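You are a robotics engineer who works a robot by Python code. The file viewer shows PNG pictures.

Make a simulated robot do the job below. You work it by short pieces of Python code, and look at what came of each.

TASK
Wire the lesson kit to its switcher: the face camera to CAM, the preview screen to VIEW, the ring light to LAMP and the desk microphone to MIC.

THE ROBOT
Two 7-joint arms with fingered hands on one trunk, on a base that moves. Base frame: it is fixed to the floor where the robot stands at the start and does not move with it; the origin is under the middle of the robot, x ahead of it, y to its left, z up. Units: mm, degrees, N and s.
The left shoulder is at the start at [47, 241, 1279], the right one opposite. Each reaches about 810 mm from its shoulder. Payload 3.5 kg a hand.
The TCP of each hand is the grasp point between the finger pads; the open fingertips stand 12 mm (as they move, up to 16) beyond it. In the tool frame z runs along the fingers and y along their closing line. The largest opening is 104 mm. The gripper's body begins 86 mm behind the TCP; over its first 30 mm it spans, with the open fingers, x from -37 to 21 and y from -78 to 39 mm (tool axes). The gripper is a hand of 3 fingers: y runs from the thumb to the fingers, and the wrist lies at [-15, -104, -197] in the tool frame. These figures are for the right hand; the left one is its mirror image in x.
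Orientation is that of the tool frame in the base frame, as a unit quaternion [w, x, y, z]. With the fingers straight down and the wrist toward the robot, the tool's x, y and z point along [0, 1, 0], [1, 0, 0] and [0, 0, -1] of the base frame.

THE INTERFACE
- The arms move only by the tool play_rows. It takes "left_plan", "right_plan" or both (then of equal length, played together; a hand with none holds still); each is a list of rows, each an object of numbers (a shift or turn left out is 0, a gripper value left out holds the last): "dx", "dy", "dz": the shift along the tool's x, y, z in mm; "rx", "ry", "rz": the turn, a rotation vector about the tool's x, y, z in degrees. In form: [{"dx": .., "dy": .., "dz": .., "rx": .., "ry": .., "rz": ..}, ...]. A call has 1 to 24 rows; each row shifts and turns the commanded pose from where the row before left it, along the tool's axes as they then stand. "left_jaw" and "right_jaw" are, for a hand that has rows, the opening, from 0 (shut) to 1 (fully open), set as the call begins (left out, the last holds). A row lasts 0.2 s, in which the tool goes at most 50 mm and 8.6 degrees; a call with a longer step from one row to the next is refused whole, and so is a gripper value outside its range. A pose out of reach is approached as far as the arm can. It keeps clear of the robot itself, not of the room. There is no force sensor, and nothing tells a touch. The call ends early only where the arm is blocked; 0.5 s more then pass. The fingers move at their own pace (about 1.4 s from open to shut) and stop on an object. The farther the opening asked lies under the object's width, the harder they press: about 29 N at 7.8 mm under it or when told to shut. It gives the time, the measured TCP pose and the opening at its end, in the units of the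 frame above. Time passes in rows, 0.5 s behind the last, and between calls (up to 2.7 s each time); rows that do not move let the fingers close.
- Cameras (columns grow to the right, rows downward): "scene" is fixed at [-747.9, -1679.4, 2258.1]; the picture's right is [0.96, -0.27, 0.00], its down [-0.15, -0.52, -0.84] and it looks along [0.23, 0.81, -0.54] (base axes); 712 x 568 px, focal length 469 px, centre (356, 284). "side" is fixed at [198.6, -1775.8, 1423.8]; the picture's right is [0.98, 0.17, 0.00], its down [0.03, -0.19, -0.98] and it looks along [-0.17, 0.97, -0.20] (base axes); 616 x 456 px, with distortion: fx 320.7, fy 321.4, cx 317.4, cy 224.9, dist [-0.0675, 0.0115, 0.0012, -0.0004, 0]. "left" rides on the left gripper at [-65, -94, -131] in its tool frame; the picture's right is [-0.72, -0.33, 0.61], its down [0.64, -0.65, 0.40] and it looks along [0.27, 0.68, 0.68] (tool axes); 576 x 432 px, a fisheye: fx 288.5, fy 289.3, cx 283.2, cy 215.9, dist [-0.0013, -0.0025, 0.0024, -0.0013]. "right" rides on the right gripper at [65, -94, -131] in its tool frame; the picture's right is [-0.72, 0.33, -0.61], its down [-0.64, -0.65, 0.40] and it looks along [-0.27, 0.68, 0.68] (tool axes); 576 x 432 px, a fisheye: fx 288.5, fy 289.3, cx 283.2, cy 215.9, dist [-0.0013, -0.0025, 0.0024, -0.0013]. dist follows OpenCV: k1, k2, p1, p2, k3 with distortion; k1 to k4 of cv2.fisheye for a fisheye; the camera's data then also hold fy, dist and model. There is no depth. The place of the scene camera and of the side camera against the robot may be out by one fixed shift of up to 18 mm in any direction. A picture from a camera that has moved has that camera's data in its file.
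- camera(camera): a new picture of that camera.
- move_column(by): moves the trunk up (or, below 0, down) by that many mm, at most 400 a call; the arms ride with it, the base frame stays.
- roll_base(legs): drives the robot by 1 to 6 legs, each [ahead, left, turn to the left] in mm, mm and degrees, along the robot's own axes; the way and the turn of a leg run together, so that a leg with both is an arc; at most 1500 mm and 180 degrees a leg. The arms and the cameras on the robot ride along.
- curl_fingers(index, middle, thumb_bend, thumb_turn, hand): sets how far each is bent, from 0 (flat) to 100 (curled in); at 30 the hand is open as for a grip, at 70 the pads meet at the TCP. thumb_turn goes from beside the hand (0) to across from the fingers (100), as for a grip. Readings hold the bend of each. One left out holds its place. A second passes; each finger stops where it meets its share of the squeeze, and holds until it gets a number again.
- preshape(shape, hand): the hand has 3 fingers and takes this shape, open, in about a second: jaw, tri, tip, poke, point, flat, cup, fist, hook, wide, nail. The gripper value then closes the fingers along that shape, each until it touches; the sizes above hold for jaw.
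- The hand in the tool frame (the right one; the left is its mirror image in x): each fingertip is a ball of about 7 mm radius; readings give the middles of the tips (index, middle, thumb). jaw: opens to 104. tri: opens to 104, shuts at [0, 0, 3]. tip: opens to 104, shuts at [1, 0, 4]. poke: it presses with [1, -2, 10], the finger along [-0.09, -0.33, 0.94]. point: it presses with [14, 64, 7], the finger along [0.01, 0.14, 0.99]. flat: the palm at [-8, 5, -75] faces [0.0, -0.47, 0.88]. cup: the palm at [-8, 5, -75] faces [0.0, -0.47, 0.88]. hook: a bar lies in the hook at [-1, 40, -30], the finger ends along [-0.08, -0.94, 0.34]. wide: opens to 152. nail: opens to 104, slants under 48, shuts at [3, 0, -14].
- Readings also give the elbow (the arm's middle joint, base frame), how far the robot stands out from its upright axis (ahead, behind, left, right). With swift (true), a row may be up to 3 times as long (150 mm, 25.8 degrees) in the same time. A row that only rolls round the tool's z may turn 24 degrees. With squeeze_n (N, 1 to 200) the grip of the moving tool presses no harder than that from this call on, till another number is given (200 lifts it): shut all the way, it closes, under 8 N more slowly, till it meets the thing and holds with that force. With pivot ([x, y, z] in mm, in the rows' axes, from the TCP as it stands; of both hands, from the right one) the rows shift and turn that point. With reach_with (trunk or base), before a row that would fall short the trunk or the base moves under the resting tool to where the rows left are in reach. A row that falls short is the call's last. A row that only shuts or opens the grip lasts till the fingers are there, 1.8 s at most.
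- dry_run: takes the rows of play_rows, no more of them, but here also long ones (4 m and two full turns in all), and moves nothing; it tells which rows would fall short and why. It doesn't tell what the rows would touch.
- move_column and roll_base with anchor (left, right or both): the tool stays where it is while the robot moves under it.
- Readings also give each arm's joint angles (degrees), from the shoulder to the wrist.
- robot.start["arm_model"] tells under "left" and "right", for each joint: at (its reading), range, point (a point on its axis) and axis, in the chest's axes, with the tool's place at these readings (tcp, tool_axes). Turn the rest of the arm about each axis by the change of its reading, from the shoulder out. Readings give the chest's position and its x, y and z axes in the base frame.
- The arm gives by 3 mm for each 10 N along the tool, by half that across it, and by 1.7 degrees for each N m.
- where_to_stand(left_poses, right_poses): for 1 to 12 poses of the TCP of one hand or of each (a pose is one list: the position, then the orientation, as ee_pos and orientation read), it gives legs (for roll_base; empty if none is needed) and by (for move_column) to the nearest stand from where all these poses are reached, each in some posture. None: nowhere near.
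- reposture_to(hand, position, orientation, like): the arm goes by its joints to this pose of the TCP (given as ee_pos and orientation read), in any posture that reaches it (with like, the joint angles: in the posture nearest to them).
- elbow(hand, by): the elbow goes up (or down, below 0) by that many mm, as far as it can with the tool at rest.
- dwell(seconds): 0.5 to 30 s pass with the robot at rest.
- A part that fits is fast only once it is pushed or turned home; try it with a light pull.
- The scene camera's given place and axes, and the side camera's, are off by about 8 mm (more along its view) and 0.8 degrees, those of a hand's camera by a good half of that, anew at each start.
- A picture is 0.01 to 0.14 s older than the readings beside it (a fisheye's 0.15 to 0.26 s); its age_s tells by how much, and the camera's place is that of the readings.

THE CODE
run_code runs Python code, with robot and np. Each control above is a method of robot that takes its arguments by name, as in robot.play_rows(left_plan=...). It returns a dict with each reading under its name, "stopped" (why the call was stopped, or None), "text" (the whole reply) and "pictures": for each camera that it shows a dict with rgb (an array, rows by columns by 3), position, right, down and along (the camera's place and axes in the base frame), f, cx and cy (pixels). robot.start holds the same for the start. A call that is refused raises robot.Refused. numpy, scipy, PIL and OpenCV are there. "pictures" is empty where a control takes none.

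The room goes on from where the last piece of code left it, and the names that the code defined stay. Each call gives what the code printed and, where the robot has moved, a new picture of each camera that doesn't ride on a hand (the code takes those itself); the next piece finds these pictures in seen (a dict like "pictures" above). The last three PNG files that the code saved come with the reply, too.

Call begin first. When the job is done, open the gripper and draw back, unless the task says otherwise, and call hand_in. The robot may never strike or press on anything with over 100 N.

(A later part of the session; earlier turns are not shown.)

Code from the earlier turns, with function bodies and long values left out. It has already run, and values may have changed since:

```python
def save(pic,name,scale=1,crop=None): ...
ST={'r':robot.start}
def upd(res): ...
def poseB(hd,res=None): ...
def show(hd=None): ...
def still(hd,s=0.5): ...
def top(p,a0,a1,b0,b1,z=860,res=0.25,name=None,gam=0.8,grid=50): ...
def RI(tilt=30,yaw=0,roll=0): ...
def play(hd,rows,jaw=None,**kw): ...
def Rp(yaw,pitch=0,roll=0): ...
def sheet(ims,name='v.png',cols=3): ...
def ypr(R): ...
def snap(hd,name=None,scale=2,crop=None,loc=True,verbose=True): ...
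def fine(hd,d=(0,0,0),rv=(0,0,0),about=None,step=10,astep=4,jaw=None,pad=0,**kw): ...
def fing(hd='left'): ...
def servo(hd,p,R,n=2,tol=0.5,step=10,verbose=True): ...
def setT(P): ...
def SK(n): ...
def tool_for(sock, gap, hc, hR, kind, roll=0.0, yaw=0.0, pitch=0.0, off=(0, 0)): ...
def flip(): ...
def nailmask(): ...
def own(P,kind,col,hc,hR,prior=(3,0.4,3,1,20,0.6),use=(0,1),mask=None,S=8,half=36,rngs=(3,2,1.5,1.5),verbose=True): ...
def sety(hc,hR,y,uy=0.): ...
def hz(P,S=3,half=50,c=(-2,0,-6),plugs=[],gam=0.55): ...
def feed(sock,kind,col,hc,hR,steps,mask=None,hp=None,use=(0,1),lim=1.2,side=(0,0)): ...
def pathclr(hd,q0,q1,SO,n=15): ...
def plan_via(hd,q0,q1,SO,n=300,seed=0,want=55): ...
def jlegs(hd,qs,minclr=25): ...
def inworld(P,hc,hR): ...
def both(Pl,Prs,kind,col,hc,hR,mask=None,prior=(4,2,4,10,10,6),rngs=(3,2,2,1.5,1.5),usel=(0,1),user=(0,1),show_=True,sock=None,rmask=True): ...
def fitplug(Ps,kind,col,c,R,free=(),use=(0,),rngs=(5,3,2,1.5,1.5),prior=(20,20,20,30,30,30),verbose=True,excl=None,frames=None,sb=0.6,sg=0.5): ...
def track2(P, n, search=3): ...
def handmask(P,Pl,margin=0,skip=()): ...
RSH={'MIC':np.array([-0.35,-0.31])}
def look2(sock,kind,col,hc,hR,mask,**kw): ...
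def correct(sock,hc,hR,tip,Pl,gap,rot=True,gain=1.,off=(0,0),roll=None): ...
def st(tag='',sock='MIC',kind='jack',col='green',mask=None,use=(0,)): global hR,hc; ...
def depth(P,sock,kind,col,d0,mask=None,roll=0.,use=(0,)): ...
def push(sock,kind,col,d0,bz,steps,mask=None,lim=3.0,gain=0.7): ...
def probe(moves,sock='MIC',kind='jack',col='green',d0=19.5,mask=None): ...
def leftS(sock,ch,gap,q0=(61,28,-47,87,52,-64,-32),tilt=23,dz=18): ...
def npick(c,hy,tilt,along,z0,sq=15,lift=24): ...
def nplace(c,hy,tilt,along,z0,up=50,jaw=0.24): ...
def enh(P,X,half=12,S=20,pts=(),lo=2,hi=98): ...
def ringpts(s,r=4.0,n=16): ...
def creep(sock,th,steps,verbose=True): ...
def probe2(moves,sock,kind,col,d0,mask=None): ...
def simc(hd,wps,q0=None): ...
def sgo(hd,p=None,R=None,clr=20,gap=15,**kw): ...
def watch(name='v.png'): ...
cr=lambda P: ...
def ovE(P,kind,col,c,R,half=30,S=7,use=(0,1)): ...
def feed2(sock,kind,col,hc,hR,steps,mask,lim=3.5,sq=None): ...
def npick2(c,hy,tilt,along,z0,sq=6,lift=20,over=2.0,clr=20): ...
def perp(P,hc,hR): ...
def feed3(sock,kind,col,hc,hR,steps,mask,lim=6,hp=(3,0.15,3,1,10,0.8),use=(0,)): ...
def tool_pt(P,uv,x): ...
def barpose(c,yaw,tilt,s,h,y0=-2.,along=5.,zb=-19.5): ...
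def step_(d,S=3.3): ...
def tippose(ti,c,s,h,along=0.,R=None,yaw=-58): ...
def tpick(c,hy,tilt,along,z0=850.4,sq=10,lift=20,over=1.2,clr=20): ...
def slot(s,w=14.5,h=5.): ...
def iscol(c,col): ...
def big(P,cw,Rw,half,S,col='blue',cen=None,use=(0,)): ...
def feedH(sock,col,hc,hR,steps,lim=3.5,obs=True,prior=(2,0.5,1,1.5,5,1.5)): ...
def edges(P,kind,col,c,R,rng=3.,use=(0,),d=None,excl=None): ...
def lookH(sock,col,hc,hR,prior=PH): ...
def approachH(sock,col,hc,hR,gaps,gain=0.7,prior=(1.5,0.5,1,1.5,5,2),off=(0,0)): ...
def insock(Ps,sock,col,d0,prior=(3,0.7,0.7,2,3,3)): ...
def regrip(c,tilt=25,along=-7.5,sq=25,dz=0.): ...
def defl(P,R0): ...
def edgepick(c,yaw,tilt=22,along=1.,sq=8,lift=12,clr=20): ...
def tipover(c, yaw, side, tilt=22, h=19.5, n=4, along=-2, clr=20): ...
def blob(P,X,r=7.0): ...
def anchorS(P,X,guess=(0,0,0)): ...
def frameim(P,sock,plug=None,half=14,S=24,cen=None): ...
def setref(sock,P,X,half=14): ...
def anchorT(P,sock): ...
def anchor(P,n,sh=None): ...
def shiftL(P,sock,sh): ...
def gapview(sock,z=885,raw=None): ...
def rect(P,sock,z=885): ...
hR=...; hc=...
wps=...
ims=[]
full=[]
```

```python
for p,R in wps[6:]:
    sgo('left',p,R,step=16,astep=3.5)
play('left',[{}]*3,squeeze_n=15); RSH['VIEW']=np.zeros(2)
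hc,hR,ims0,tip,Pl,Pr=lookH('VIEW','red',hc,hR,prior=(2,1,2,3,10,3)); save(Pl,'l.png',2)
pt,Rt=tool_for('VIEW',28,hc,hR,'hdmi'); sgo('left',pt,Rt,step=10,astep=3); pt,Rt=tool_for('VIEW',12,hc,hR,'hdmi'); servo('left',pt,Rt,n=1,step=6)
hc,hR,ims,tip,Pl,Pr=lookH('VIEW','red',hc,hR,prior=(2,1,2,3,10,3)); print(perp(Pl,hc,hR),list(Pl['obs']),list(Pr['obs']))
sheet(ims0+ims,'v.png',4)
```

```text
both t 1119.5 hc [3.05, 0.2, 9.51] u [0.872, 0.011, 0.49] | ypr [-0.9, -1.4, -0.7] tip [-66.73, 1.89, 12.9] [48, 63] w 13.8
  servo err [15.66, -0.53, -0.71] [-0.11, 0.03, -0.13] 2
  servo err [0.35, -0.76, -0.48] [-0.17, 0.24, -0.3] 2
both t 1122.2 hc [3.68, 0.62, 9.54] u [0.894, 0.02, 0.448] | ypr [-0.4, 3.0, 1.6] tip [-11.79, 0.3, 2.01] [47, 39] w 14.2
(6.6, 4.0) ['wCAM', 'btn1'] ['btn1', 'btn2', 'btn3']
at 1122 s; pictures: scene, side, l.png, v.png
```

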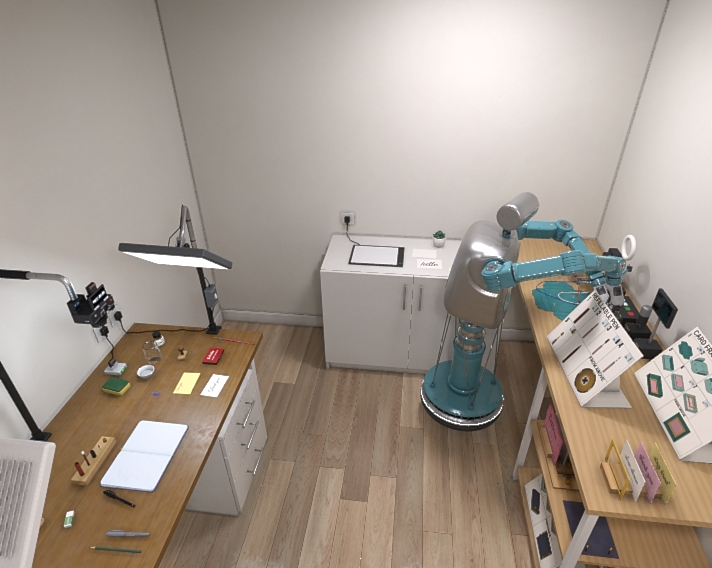

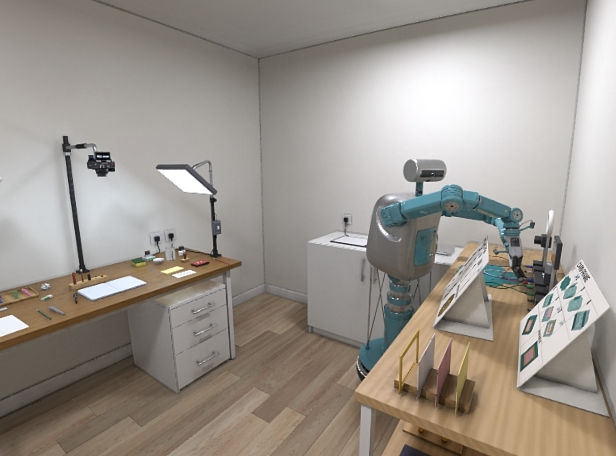

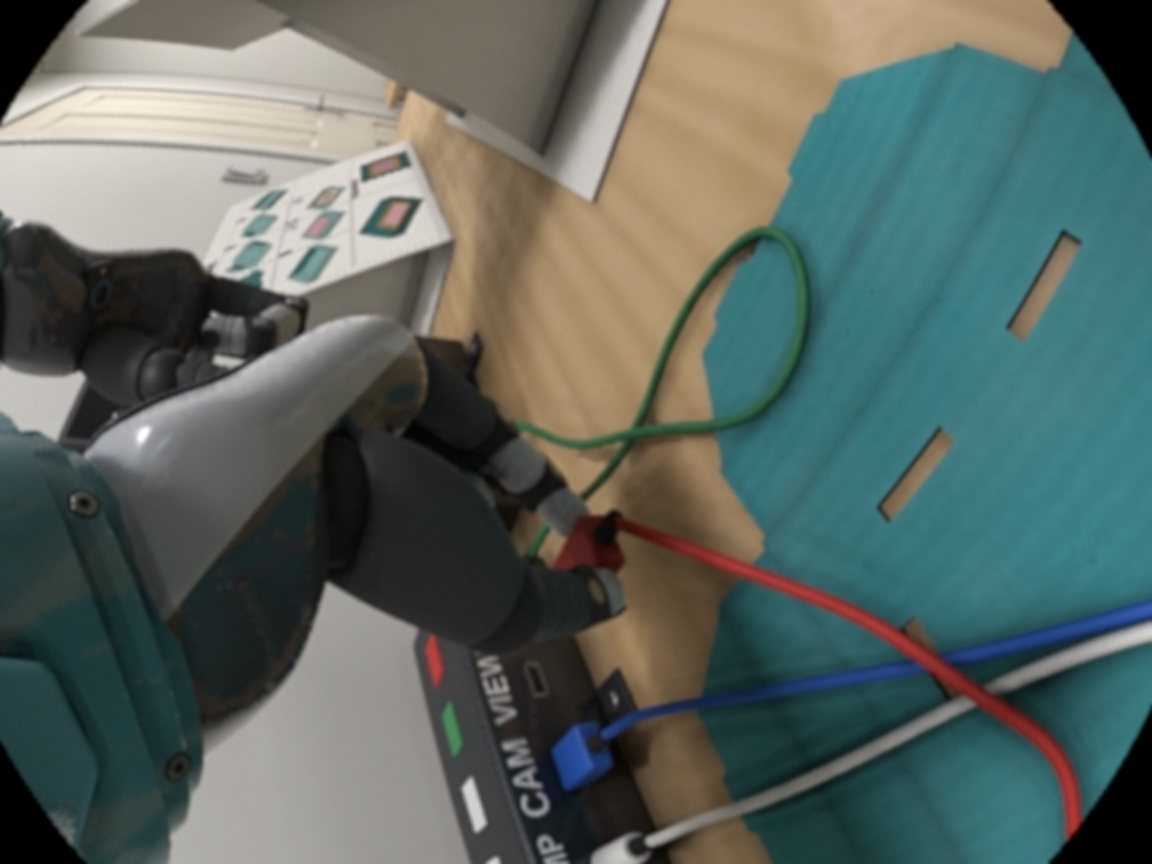

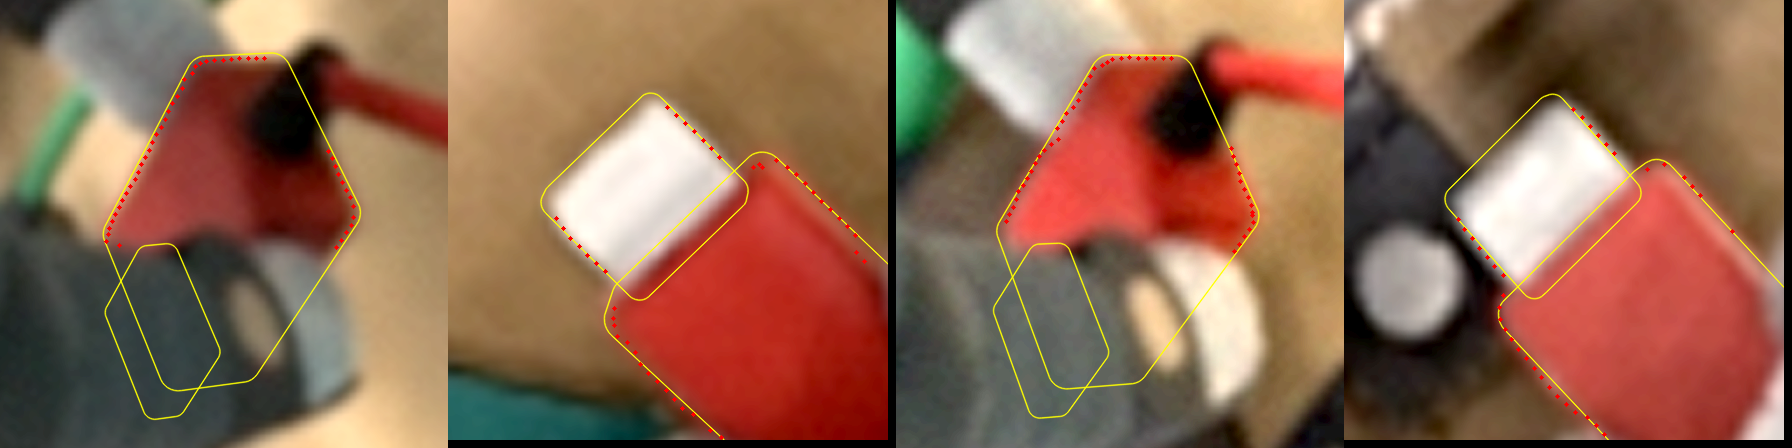

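```python
res=fine('left',[5,-0.3,-1.4],[-1.0,1.8,0.4],about=tip+(poseB('left')[0]-Pl['T'][0]),step=4,pad=1)
hc,hR,ims,tip,Pl,Pr=approachH('VIEW','red',hc,hR,[4,2],prior=(1.5,0.5,1,2,5,2))
sheet(ims,'v.png',4)
```

```text
both t 1122.9 hc [3.43, 0.21, 9.47] u [0.889, 0.003, 0.458] | ypr [1.0, 0.5, 1.1] tip [-7.26, -0.06, -0.14] [48, 41] w 14.9
both t 1123.9 hc [3.17, 0.24, 9.51] u [0.882, 0.018, 0.47] | ypr [0.2, -0.3, 0.2] tip [-3.84, -0.24, -1.33] [50, 33] w 14.9
both t 1124.5 hc [3.07, 0.28, 9.62] u [0.887, 0.01, 0.462] | ypr [0.6, 0.3, -1.1] tip [-1.8, 0.12, -0.31] [51, 32] w 14.9
at 1125 s; pictures: scene, side, v.png
```

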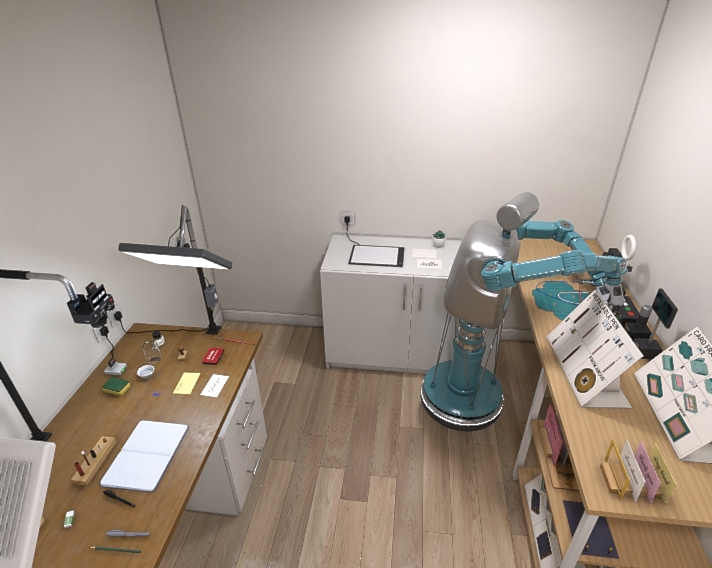

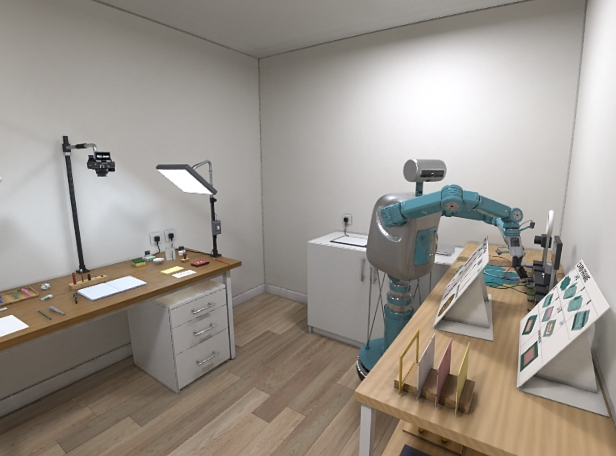

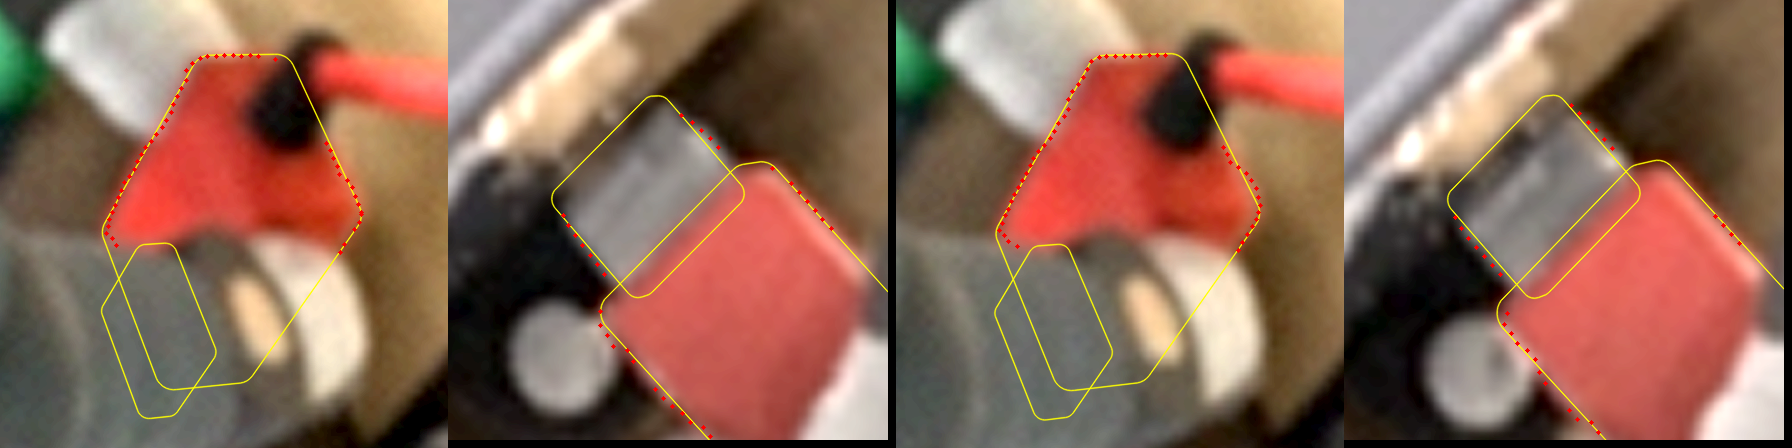

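```python
hc,hR,ims,Pl,Pr=feedH('VIEW','red',hc,hR,[(1.5,0.1,0.6),1.5,1.5,1.3],lim=2.3)
sheet(ims,'v.png',6)
```

```text
both t 1125.6 hc [3.34, 0.29, 9.89] u [0.888, 0.002, 0.46] | ypr [1.0, 0.3, -1.5] tip [1.01, -0.7, 0.1] [45, 10] w 14.9
     [1.5, 0.1, 0.6] cmd 1.5 lag -1.0 slip -0.4 tcp [946.1, 120.5, 887.0] [-1.5, 8.3, 0.2]
both t 1126.0 hc [3.2, 0.21, 9.76] u [0.893, -0.013, 0.45] | ypr [1.9, 0.9, -2.2] tip [1.78, 0.11, 0.15] [48, 16] w 14.9
     [1.5, 0, 0] cmd 3.0 lag -0.4 slip -0.2 tcp [947.1, 120.8, 886.7] [-1.5, 8.3, 0.2]
both t 1126.5 hc [3.27, 0.23, 9.91] u [0.909, -0.008, 0.417] | ypr [1.5, 3.2, -2.9] tip [1.94, 0.38, 1.46] [42, 18] w 15.0
     [1.5, 0, 0] cmd 4.5 lag 1.0 slip -0.3 tcp [947.1, 121.3, 887.2] [-1.5, 8.3, 0.2]
both t 1127.4 hc [2.46, 0.66, 9.56] u [0.892, -0.008, 0.452] | ypr [1.5, 0.9, -2.9] tip [2.75, -0.13, 1.01] [43, 12] w 14.6
     [1.3, 0, 0] cmd 5.8 lag 0.7 slip 0.6 tcp [948.7, 121.2, 887.7] [0.3, 8.3, -0.4]
at 1127 s; pictures: scene, side, v.png
```

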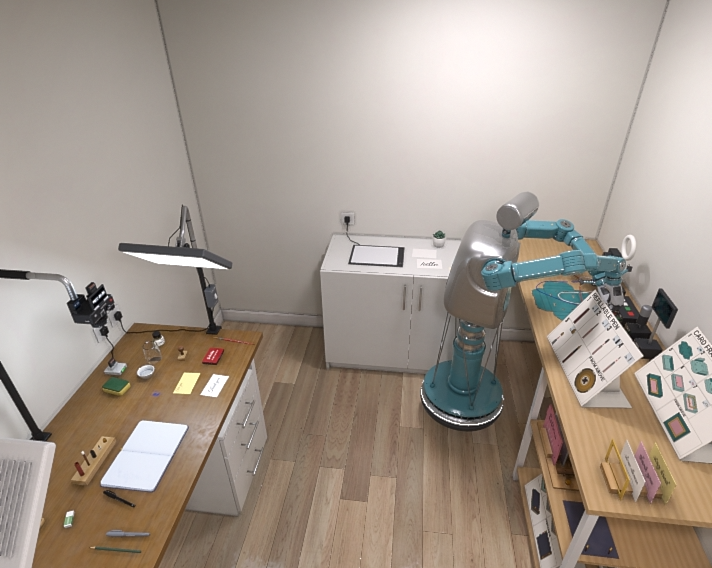

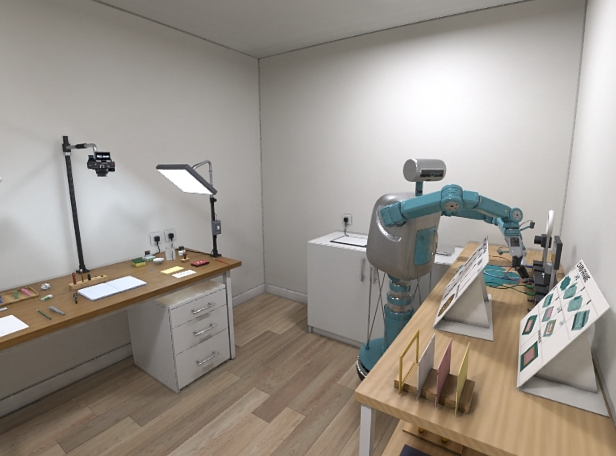

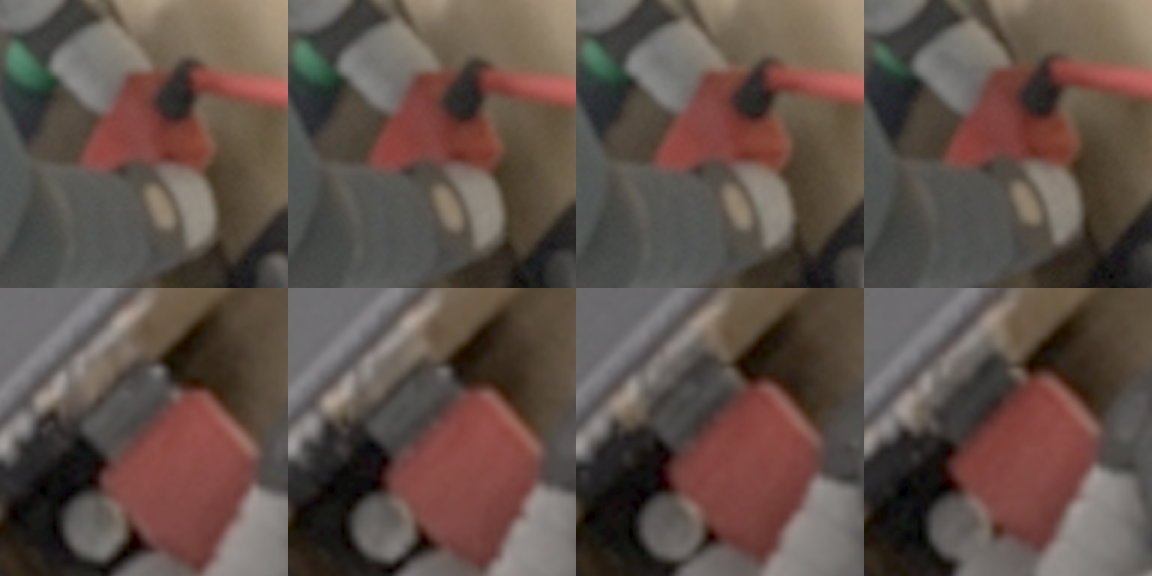

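```python
ims=[gapview('VIEW')]
for s in [(1.3,0.5,-0.3,22),(1.3,0.6,-0.3),(1.3,0.6,0),(1.3,0.6,0)]:
    hc,hR,im,Pl,_=feedH('VIEW','red',hc,hR,[s],lim=8,obs=False); pp=perp(Pl,hc,hR); print(pp); ims.append(gapview('VIEW'))
    if pp[0]<3 or pp[1]>7: break
sheet(ims,'v.png',5)
```

```text
own hc [2.82, 0.68, 8.6] ypr [1.4, -0.9, -2.4] tip [2.79, -0.67, 0.64] w 12.5
     [1.3, 0.5, -0.3, 22] cmd 1.3 lag 1.1 slip 0.1 tcp [949.0, 120.8, 887.1] [0.1, 8.3, -0.2]
(5.0, 3.2)
own hc [0.93, 0.7, 8.2] ypr [1.5, -2.9, -2.2] tip [3.93, 0.72, -1.47] w 12.9
     [1.3, 0.6, -0.3] cmd 1.3 lag -0.9 slip 1.9 tcp [952.0, 122.2, 886.3] [-1.9, 8.3, -0.2]
(4.1, 3.0)
own hc [0.43, 0.7, 8.06] ypr [1.6, -5.9, -2.8] tip [3.98, 1.65, -2.33] w 13.0
     [1.3, 0.6, 0] cmd 1.3 lag 0.6 slip 0.5 tcp [952.6, 123.1, 886.9] [-1.9, 8.3, -0.2]
(3.7, 2.9)
own hc [0.07, 0.72, 7.25] ypr [1.3, -7.6, -2.2] tip [3.83, 1.76, -2.63] w 12.8
     [1.3, 0.6, 0] cmd 1.3 lag 0.7 slip 0.7 tcp [953.3, 123.3, 886.7] [-1.1, 8.3, -1.0]
(3.4, 2.9)
at 1132 s; pictures: scene, side, v.png
```

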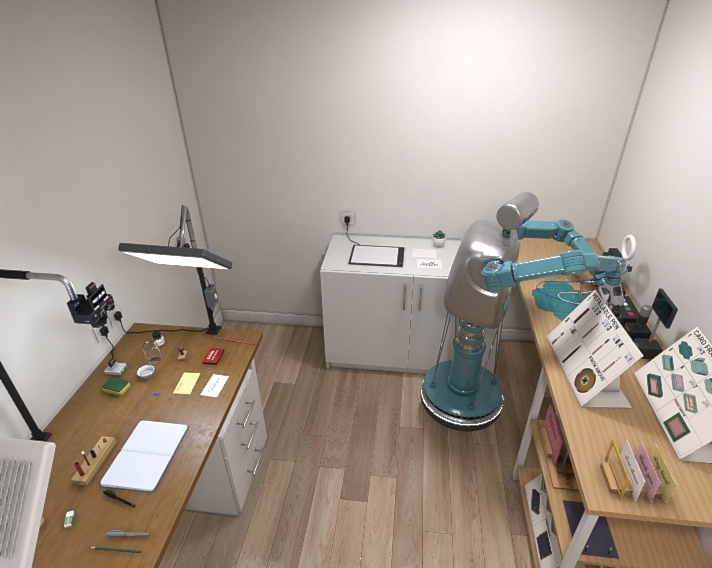

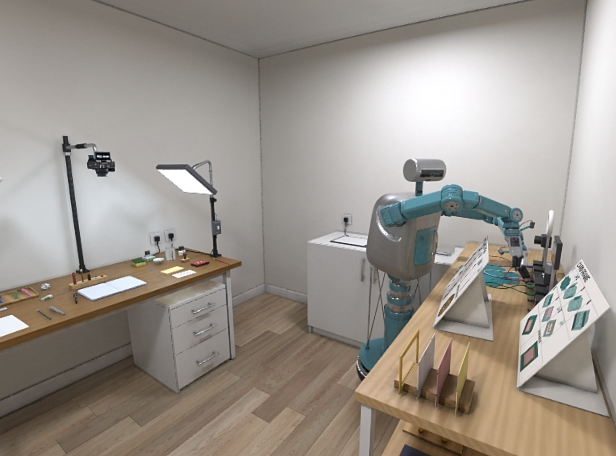

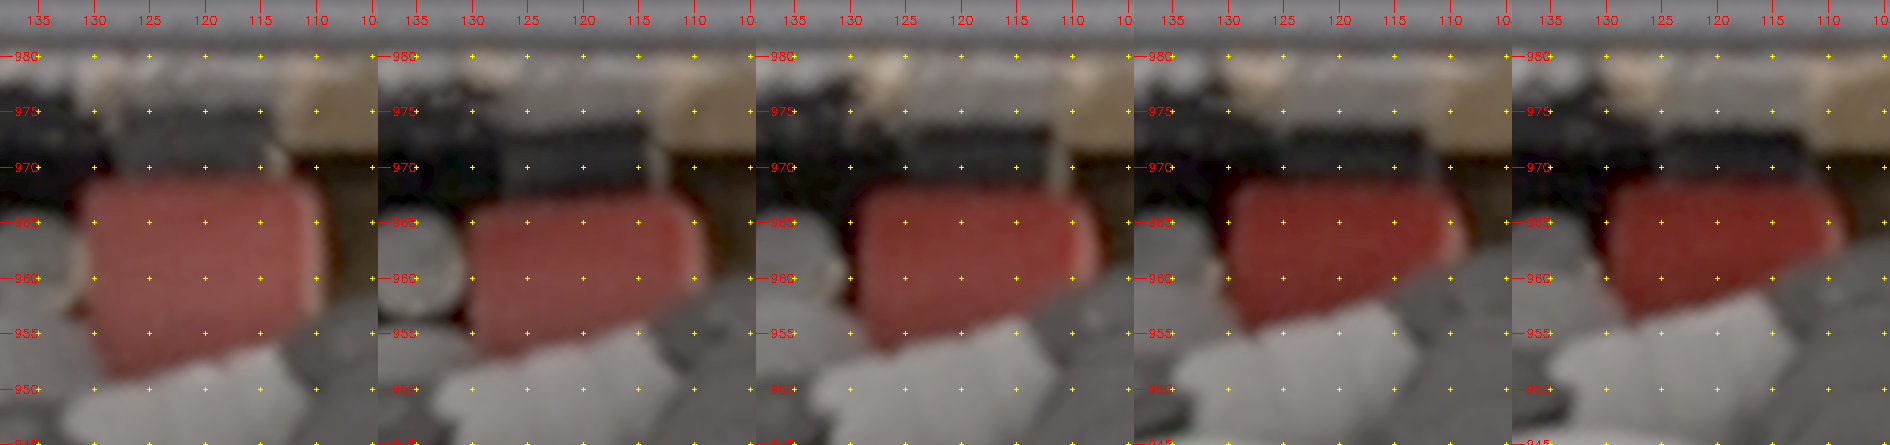

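```python
P1=Pl; fine('left',[-12,-1.5,1],step=3,pad=1,squeeze_n=12); fing()
Pl=snap('left',verbose=False); Pr=snap('right',verbose=False); anchor(Pr,'VIEW',np.zeros(2))
best=None
for pit in (-10,-20,-30):
    R_=Pl['T'][1].T@Rp(1,pit,0); m=Pl['tips'][[0,2]].mean(0); h_=m+R_@[3.5,0,-3.5]
    h_,R_,_,tip=both(Pl,Pr,'hdmi','red',h_,R_,None,prior=(3,1,3,5,10,4),rngs=(5,4,3,2,1.5),sock='VIEW',user=(0,))
    if pit==-20: best=(h_,R_)
cw,Rw=inworld(Pl,*best)
sheet([hz(P1,S=5,half=45,c=(0,0,6)),big(Pl,cw,Rw,40,6,'red'),big(Pr,cw,Rw,30,8,'red')],'v.png',3)
```

```text
tip [65.0, 100.0, 65.0, 100.0] [[0.1, 14.3, 4.1], [8.4, -2.7, -58.2], [1.3, -13.4, 2.4]] 15.5
both t 1133.1 hc [0.49, 1.97, 10.11] u [0.724, 0.079, 0.685] | ypr [-3.7, -15.7, 2.0] tip [-5.31, -3.1, -7.22] [41, 15] w 15.5
both t 1133.1 hc [0.55, 1.96, 10.07] u [0.722, 0.084, 0.687] | ypr [-4.0, -15.9, 2.6] tip [-5.3, -3.22, -7.23] [43, 15] w 15.5
both t 1133.1 hc [0.54, 2.07, 9.87] u [0.726, 0.072, 0.684] | ypr [-3.3, -15.6, 2.2] tip [-5.35, -3.05, -6.96] [41, 16] w 15.5
at 1133 s; pictures: scene, side, v.png
```

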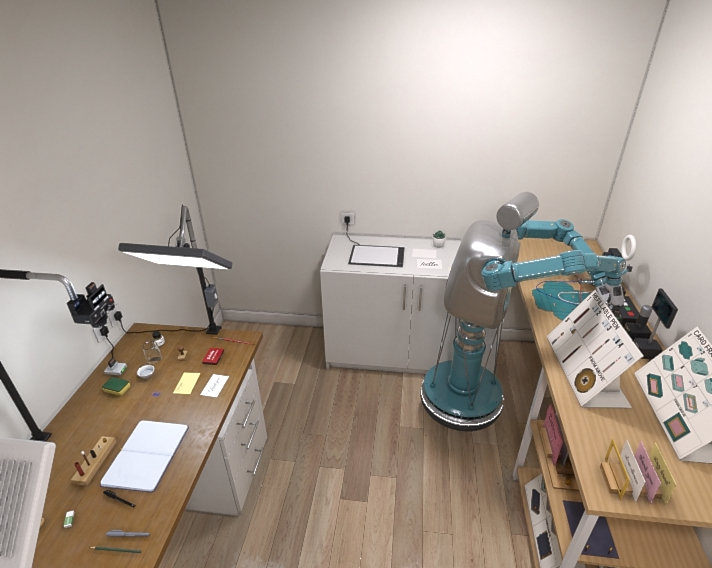

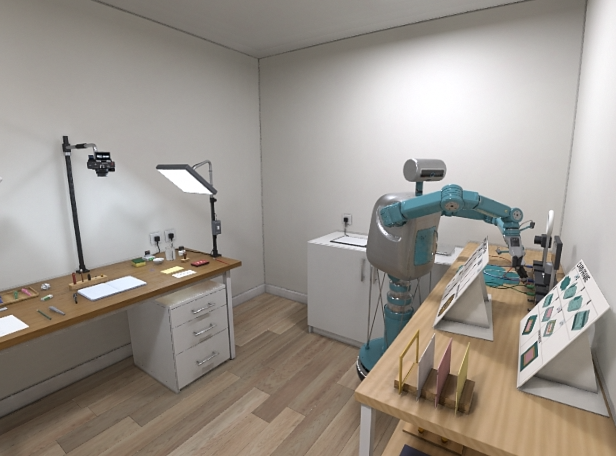

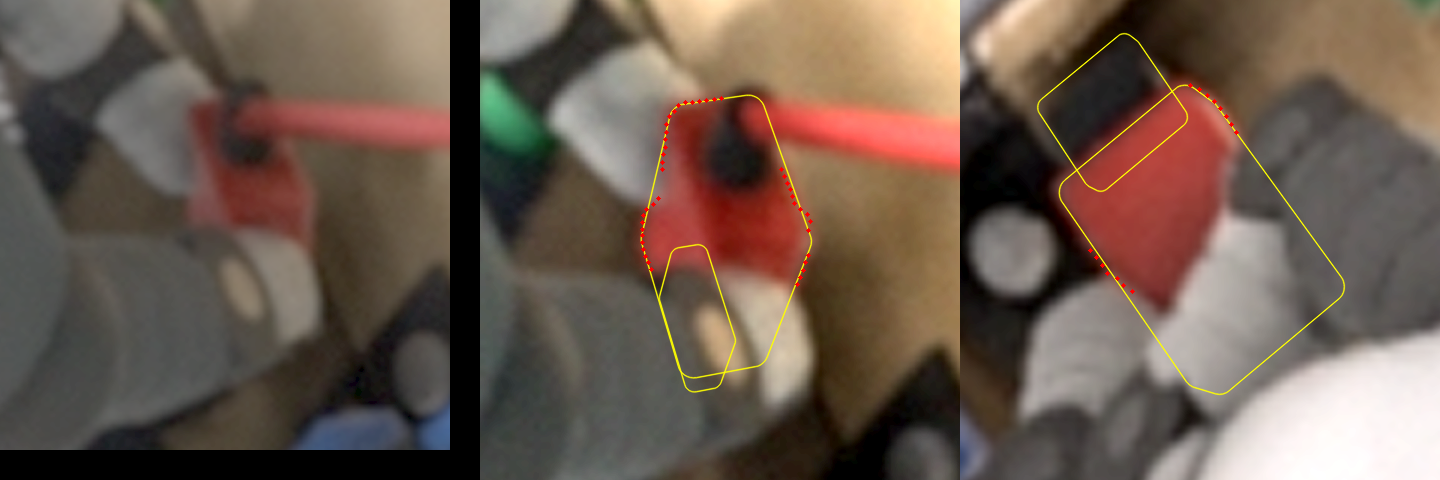

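```python
hc,hR=best
fine('left',[-14,0,0],step=5); pt,Rt=tool_for('VIEW',22,hc,hR,'hdmi'); print(simc('left',[(pt,Rt),(pt+[30,0,0],Rt)]))
sgo('left',pt,Rt,step=8,astep=3); allims=[]
for sq in (17,22,22):
    play('left',[{}]*5,squeeze_n=sq); fing()
    if ST['r']['left_width']<9: break
    hc,hR,ims,tip,Pl,Pr=lookH('VIEW','red',hc,hR,prior=(2,1,2,4,10,3)); print(perp(Pl,hc,hR)); allims+=ims
sheet(allims[:2]+allims[-2:],'v.png',4); show('left')
```

```text
(0.011127289353662915, (26, 'sw', 10), np.float64(49.105857724254406), array([ 82.2,  36. , -91.9,  99.1,  25.8, -38.6,   7. ]))
tip [65.0, 100.0, 66.0, 100.0] [[-1.8, 14.1, 4.1], [8.4, -2.7, -58.2], [1.4, -13.5, 2.6]] 14.8
both t 1136.7 hc [-0.56, 2.08, 9.25] u [0.718, 0.055, 0.693] | ypr [1.7, -0.6, -0.5] tip [-23.06, 0.29, 0.35] [41, 57] w 14.8
(3.9, 4.5)
tip [65.0, 100.0, 66.0, 100.0] [[0.3, 13.8, 3.8], [7.3, -1.8, -58.5], [0.4, -12.9, 2.8]] 14.4
both t 1137.8 hc [-0.43, 2.03, 9.26] u [0.723, 0.017, 0.691] | ypr [3.8, -0.4, -2.5] tip [-22.98, 1.3, 0.5] [39, 50] w 14.4
(3.6, 4.9)
tip [65.0, 100.0, 66.0, 100.0] [[0.3, 13.8, 3.8], [7.3, -1.8, -58.5], [0.4, -12.9, 2.8]] 14.4
both t 1138.9 hc [-0.44, 2.06, 9.18] u [0.724, 0.013, 0.69] | ypr [4.1, -0.4, -2.3] tip [-23.03, 1.35, 0.59] [36, 51] w 14.4
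(3.5, 4.8)
left B [923.1 123.3 886.5] x [0.722, 0.11, 0.683] y [0.084, -0.994, 0.071] z [0.687, 0.006, -0.727] w 14.4 J [83.1, 37.3, -94.3, 106.2, 21.4, -43.4, 13.3] elbow [ 737.6  495.7 1087.3]
t 1138.9 baseB [326.  185.9] hdg -13.7 chest [ 382.7  171.8 1166.4] tilt 9.3 [-260.0, 494.0]
at 1139 s; pictures: scene, side, v.png
```

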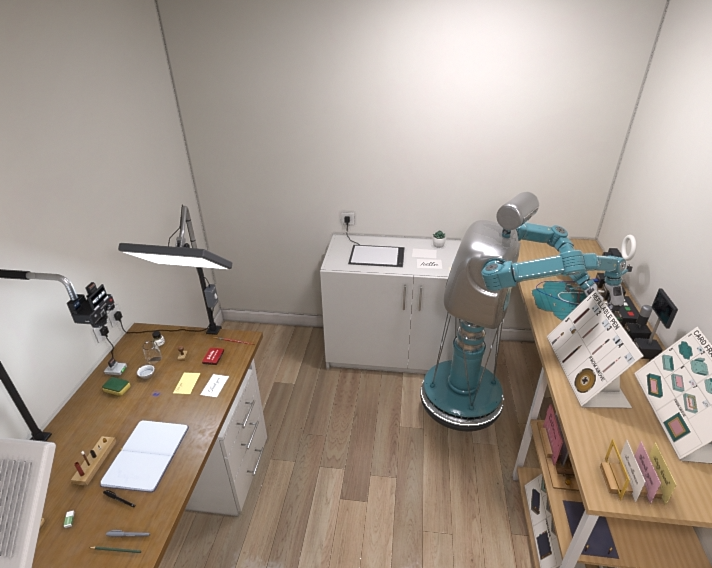

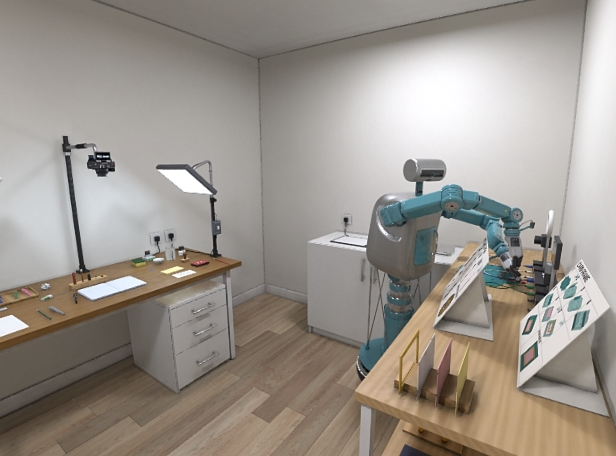

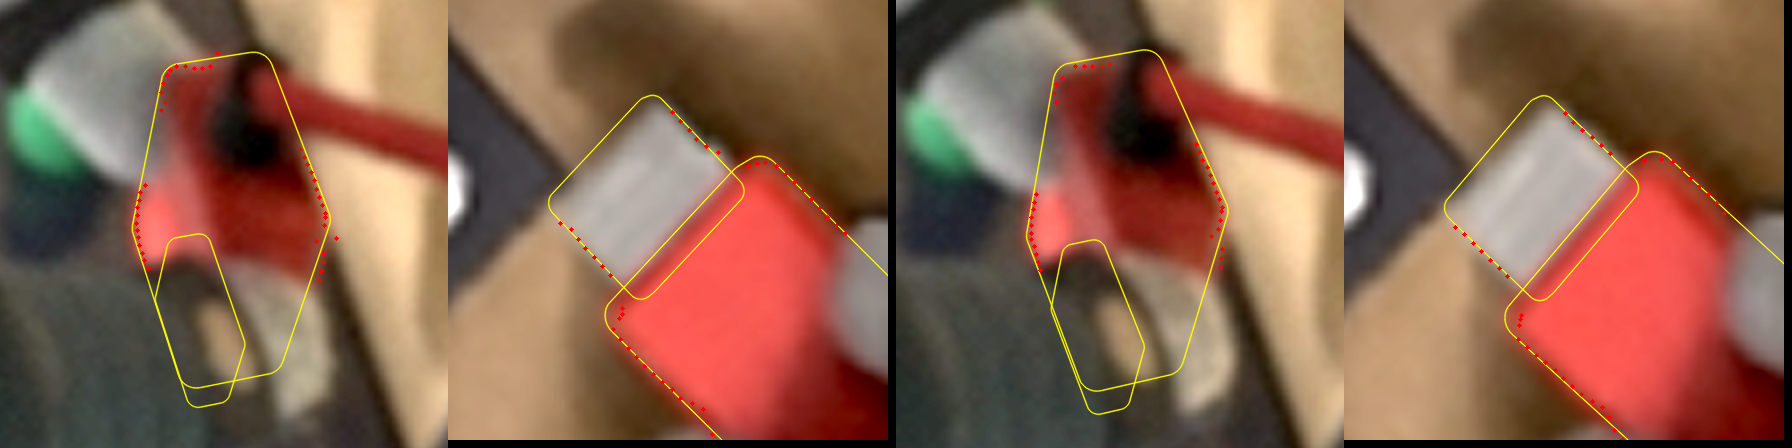

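```python
correct('VIEW',hc,hR,tip,Pl,9,roll=0)
hc,hR,ims0,tip,Pl,Pr=lookH('VIEW','red',hc,hR,prior=(2,1,2,3,10,3))
correct('VIEW',hc,hR,tip,Pl,5.5,roll=0)
hc,hR,ims,tip,Pl,Pr=approachH('VIEW','red',hc,hR,[3.5,1.8],prior=(1.5,0.5,1,2,5,2),off=(0.2,0.3))
sheet(ims,'v.png',4); sheet([gapview('VIEW'),enh(Pl,Pl['T'][0]+Pl['T'][1]@[0,-15,0],half=70,S=4)],'w.png',2)
```

```text
both t 1140.0 hc [-0.52, 1.92, 9.65] u [0.718, 0.025, 0.695] | ypr [-1.0, -0.2, -1.0] tip [-9.73, -1.0, -0.48] [37, 51] w 14.4
both t 1140.6 hc [-1.06, 2.03, 9.38] u [0.728, 0.016, 0.686] | ypr [0.2, 0.3, 0.5] tip [-6.88, 0.29, -1.5] [38, 43] w 14.4
both t 1141.5 hc [-0.45, 2.24, 9.78] u [0.735, 0.054, 0.675] | ypr [-1.7, 1.4, -1.1] tip [-2.55, -0.21, 1.8] [31, 47] w 14.4
both t 1142.0 hc [-0.96, 1.59, 8.77] u [0.734, 0.049, 0.678] | ypr [-1.5, 1.3, -2.4] tip [-1.41, 0.09, 1.33] [28, 44] w 14.4
at 1142 s; pictures: scene, side, v.png, w.png
```

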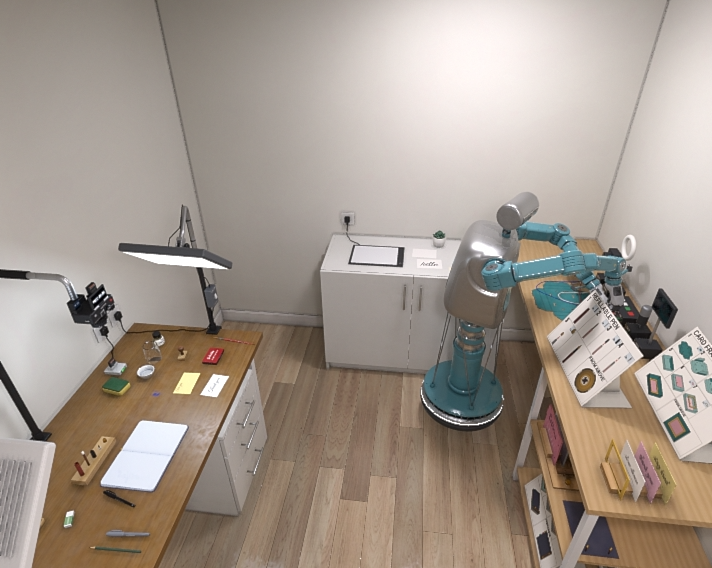

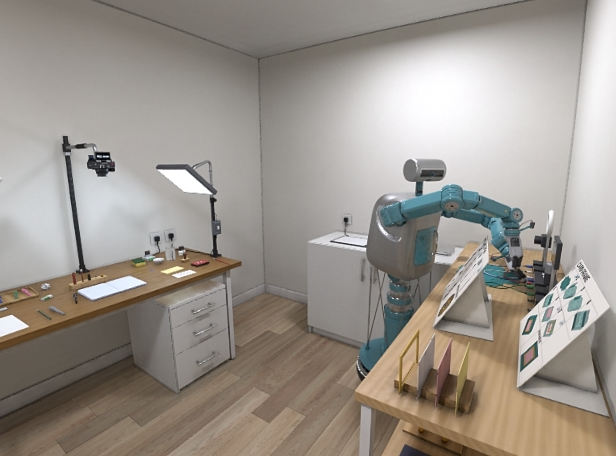

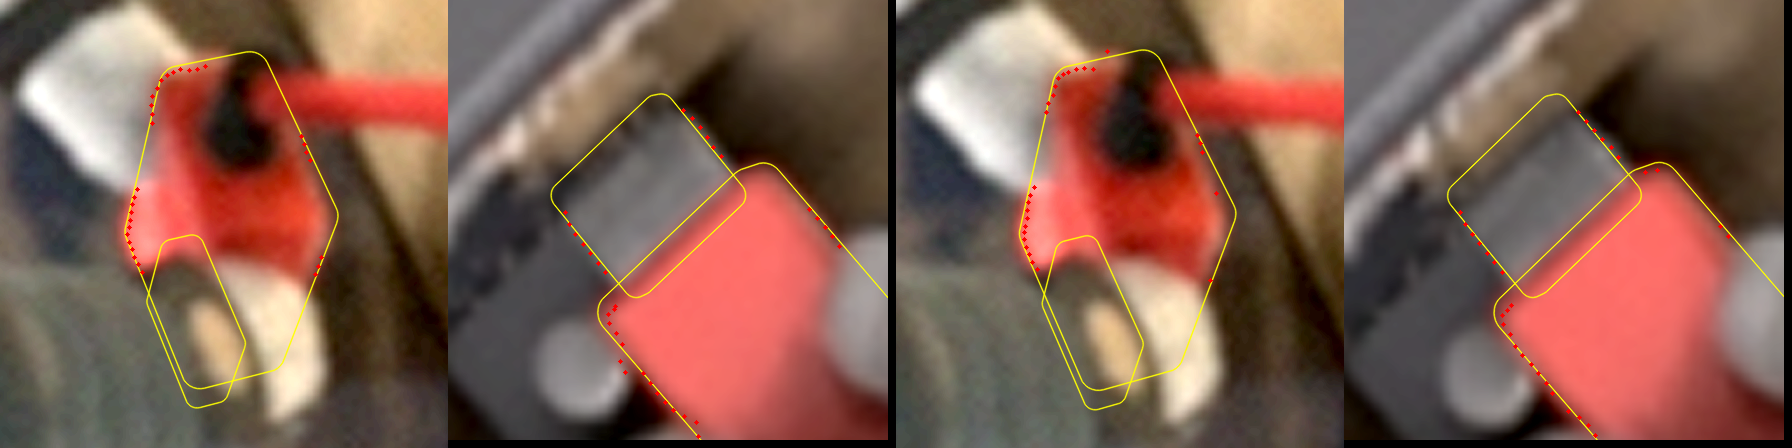

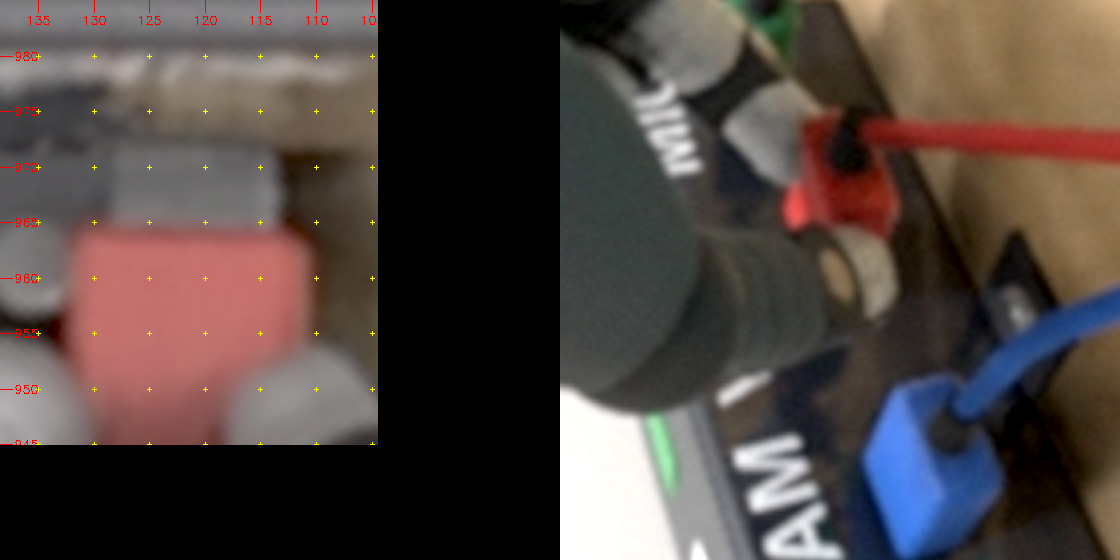

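```python
ims=[]
for s in [(1.3,0.1,-0.7),(1.3,0,0),(1.3,0,0),(1.3,0,0),(1.3,0.2,0)]:
    hc,hR,im,Pl,Pr=feedH('VIEW','red',hc,hR,[s],lim=8); b=SK('VIEW')[1]; ims.append((255*(top(Pr,945,985,b-17,b+17,z=885,res=0.09,grid=5)/255.)**0.7).astype(np.uint8))
    if abs(ypr(Pl['T'][1]@hR)[1])>5: break
sheet(ims,'v.png',5)
```

```text
both t 1142.6 hc [-0.93, 1.76, 8.86] u [0.73, 0.051, 0.681] | ypr [-1.5, 0.9, -2.6] tip [-0.43, 0.45, 0.12] [32, 31] w 14.4
     [1.3, 0.1, -0.7] cmd 1.3 lag 0.4 slip -0.1 tcp [946.7, 124.3, 886.5] [0.3, 7.3, 1.5]
both t 1143.1 hc [-0.12, 2.25, 10.13] u [0.744, 0.039, 0.667] | ypr [-0.9, 2.1, -1.9] tip [0.2, 0.79, 0.75] [37, 25] w 14.5
     [1.3, 0, 0] cmd 1.3 lag 2.1 slip -1.5 tcp [945.9, 124.8, 887.0] [0.3, 7.3, 1.5]
both t 1143.6 hc [-0.44, 2.09, 9.5] u [0.742, 0.037, 0.669] | ypr [-0.9, 1.8, -1.6] tip [1.38, 0.61, 0.75] [42, 27] w 14.6
     [1.3, 0, 0] cmd 1.3 lag -0.6 slip 0.7 tcp [947.7, 124.5, 886.9] [0.3, 7.3, 0.0]
both t 1144.5 hc [-0.91, 2.3, 9.79] u [0.738, 0.029, 0.675] | ypr [-0.4, 1.4, -1.5] tip [2.0, 0.83, 0.7] [34, 28] w 14.1
     [1.3, 0, 0] cmd 1.3 lag 0.6 slip 0.1 tcp [948.5, 124.7, 887.6] [-0.1, 7.3, 0.9]
both t 1145.2 hc [-1.18, 2.15, 9.48] u [0.758, 0.029, 0.651] | ypr [-0.3, 3.3, -1.8] tip [2.23, 0.75, 1.04] [32, 26] w 13.4
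     [1.3, 0.2, 0] cmd 1.3 lag 0.6 slip 0.4 tcp [949.1, 124.5, 887.1] [-1.4, 7.3, -0.3]
at 1145 s; pictures: scene, side, v.png
```

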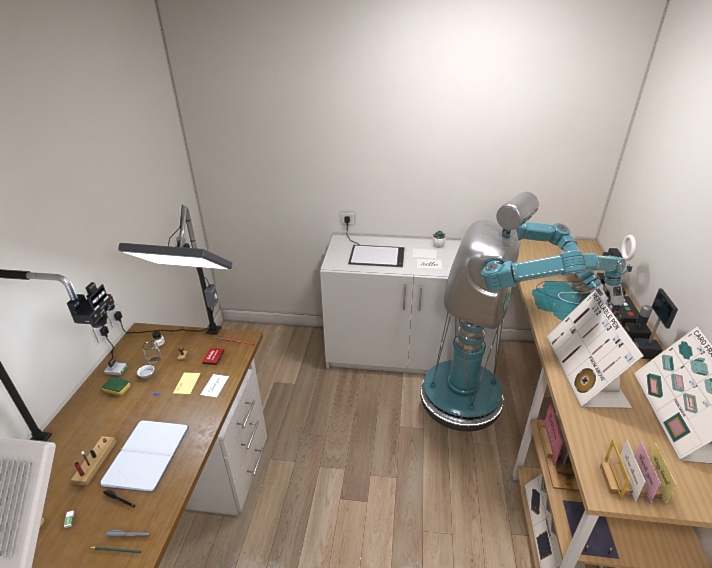

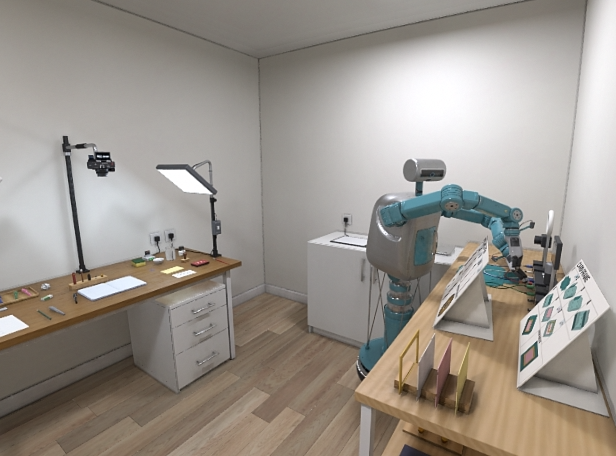

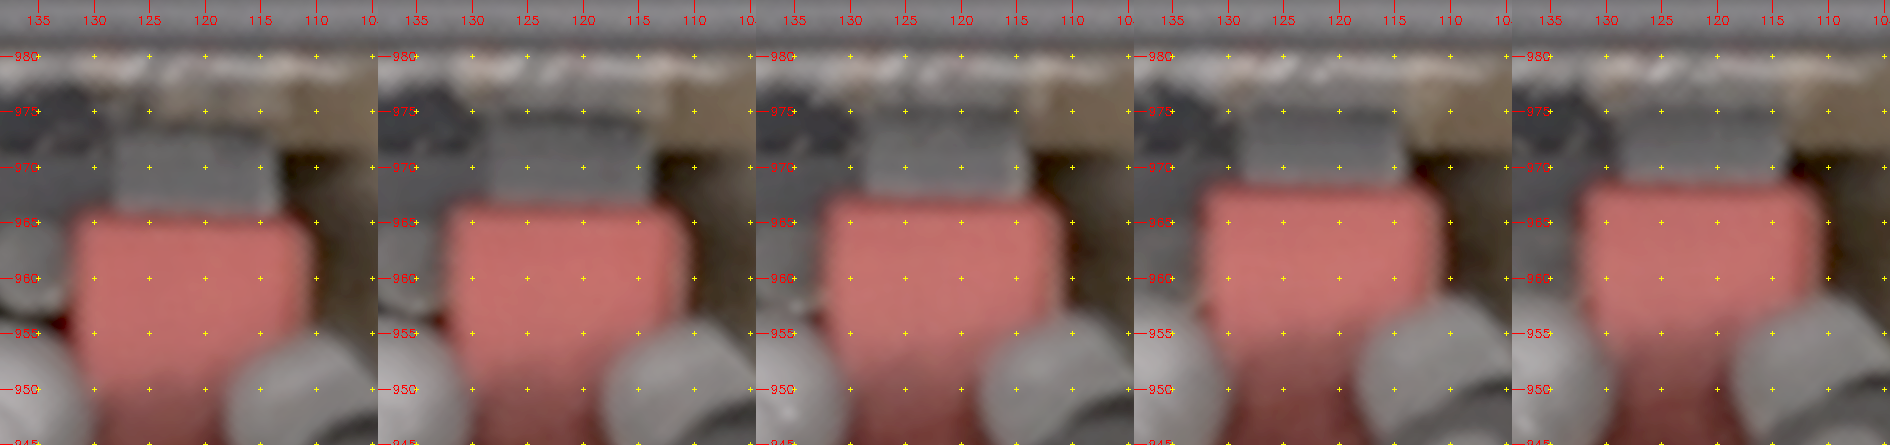

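```python
def feedV(sock,col,hc,hR,steps,plim=5.5,obs=True):
    ims=[]; b=SK(sock)[1]
    for s in steps:
        hc,hR,im,Pl,Pr=feedH(sock,col,hc,hR,[s],lim=8,obs=obs); ims.append((255*(top(Pr,945,985,b-17,b+17,z=885,res=0.09,grid=5)/255.)**0.7).astype(np.uint8) if obs else im[0])
        pp=perp(Pl,hc,hR); print('      perp',pp)
        if abs(ypr(Pl['T'][1]@hR)[1])>plim or ST['r']['left_width']<10: print('stop'); break
    return hc,hR,ims,Pl,Pr
hc,hR,ims,Pl,Pr=feedV('VIEW','red',hc,hR,[(0,-0.8,-0.3),(0.3,-0.6,-0.3),(0.8,0,0),(0.8,0,0)])
sheet(ims,'v.png',5)
```

```text
both t 1145.6 hc [-1.19, 2.18, 9.57] u [0.773, 0.033, 0.633] | ypr [-0.5, 4.6, -1.5] tip [2.19, 0.62, 1.34] [31, 25] w 13.4
     [0, -0.8, -0.3] cmd 0 lag 0.1 slip -0.1 tcp [949.1, 124.5, 886.9] [-1.4, 7.3, -0.3]
      perp (3.9, 5.3)
both t 1146.1 hc [-1.37, 1.85, 9.08] u [0.77, 0.02, 0.638] | ypr [0.2, 4.2, -1.7] tip [2.57, 0.55, 1.15] [35, 23] w 13.4
     [0.3, -0.6, -0.3] cmd 0.3 lag -0.6 slip 0.5 tcp [949.9, 123.7, 886.7] [-1.4, 7.3, -0.3]
      perp (3.5, 5.0)
both t 1146.7 hc [-1.64, 1.9, 9.06] u [0.784, 0.012, 0.621] | ypr [0.7, 5.4, -1.8] tip [2.59, 0.46, 1.31] [30, 26] w 13.3
     [0.8, 0, 0] cmd 0.8 lag 0.5 slip 0.2 tcp [950.2, 123.5, 886.5] [-1.4, 7.3, -0.9]
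      perp (3.3, 5.0)
both t 1147.1 hc [-1.4, 1.98, 9.17] u [0.785, 0.013, 0.619] | ypr [0.6, 5.6, -1.6] tip [2.88, 0.46, 1.22] [32, 26] w 13.3
     [0.8, 0, 0] cmd 0.8 lag 0.8 slip -0.3 tcp [950.2, 123.6, 886.3] [-1.4, 7.3, -0.9]
      perp (3.6, 4.9)
stop
at 1147 s; pictures: scene, side, v.png
```

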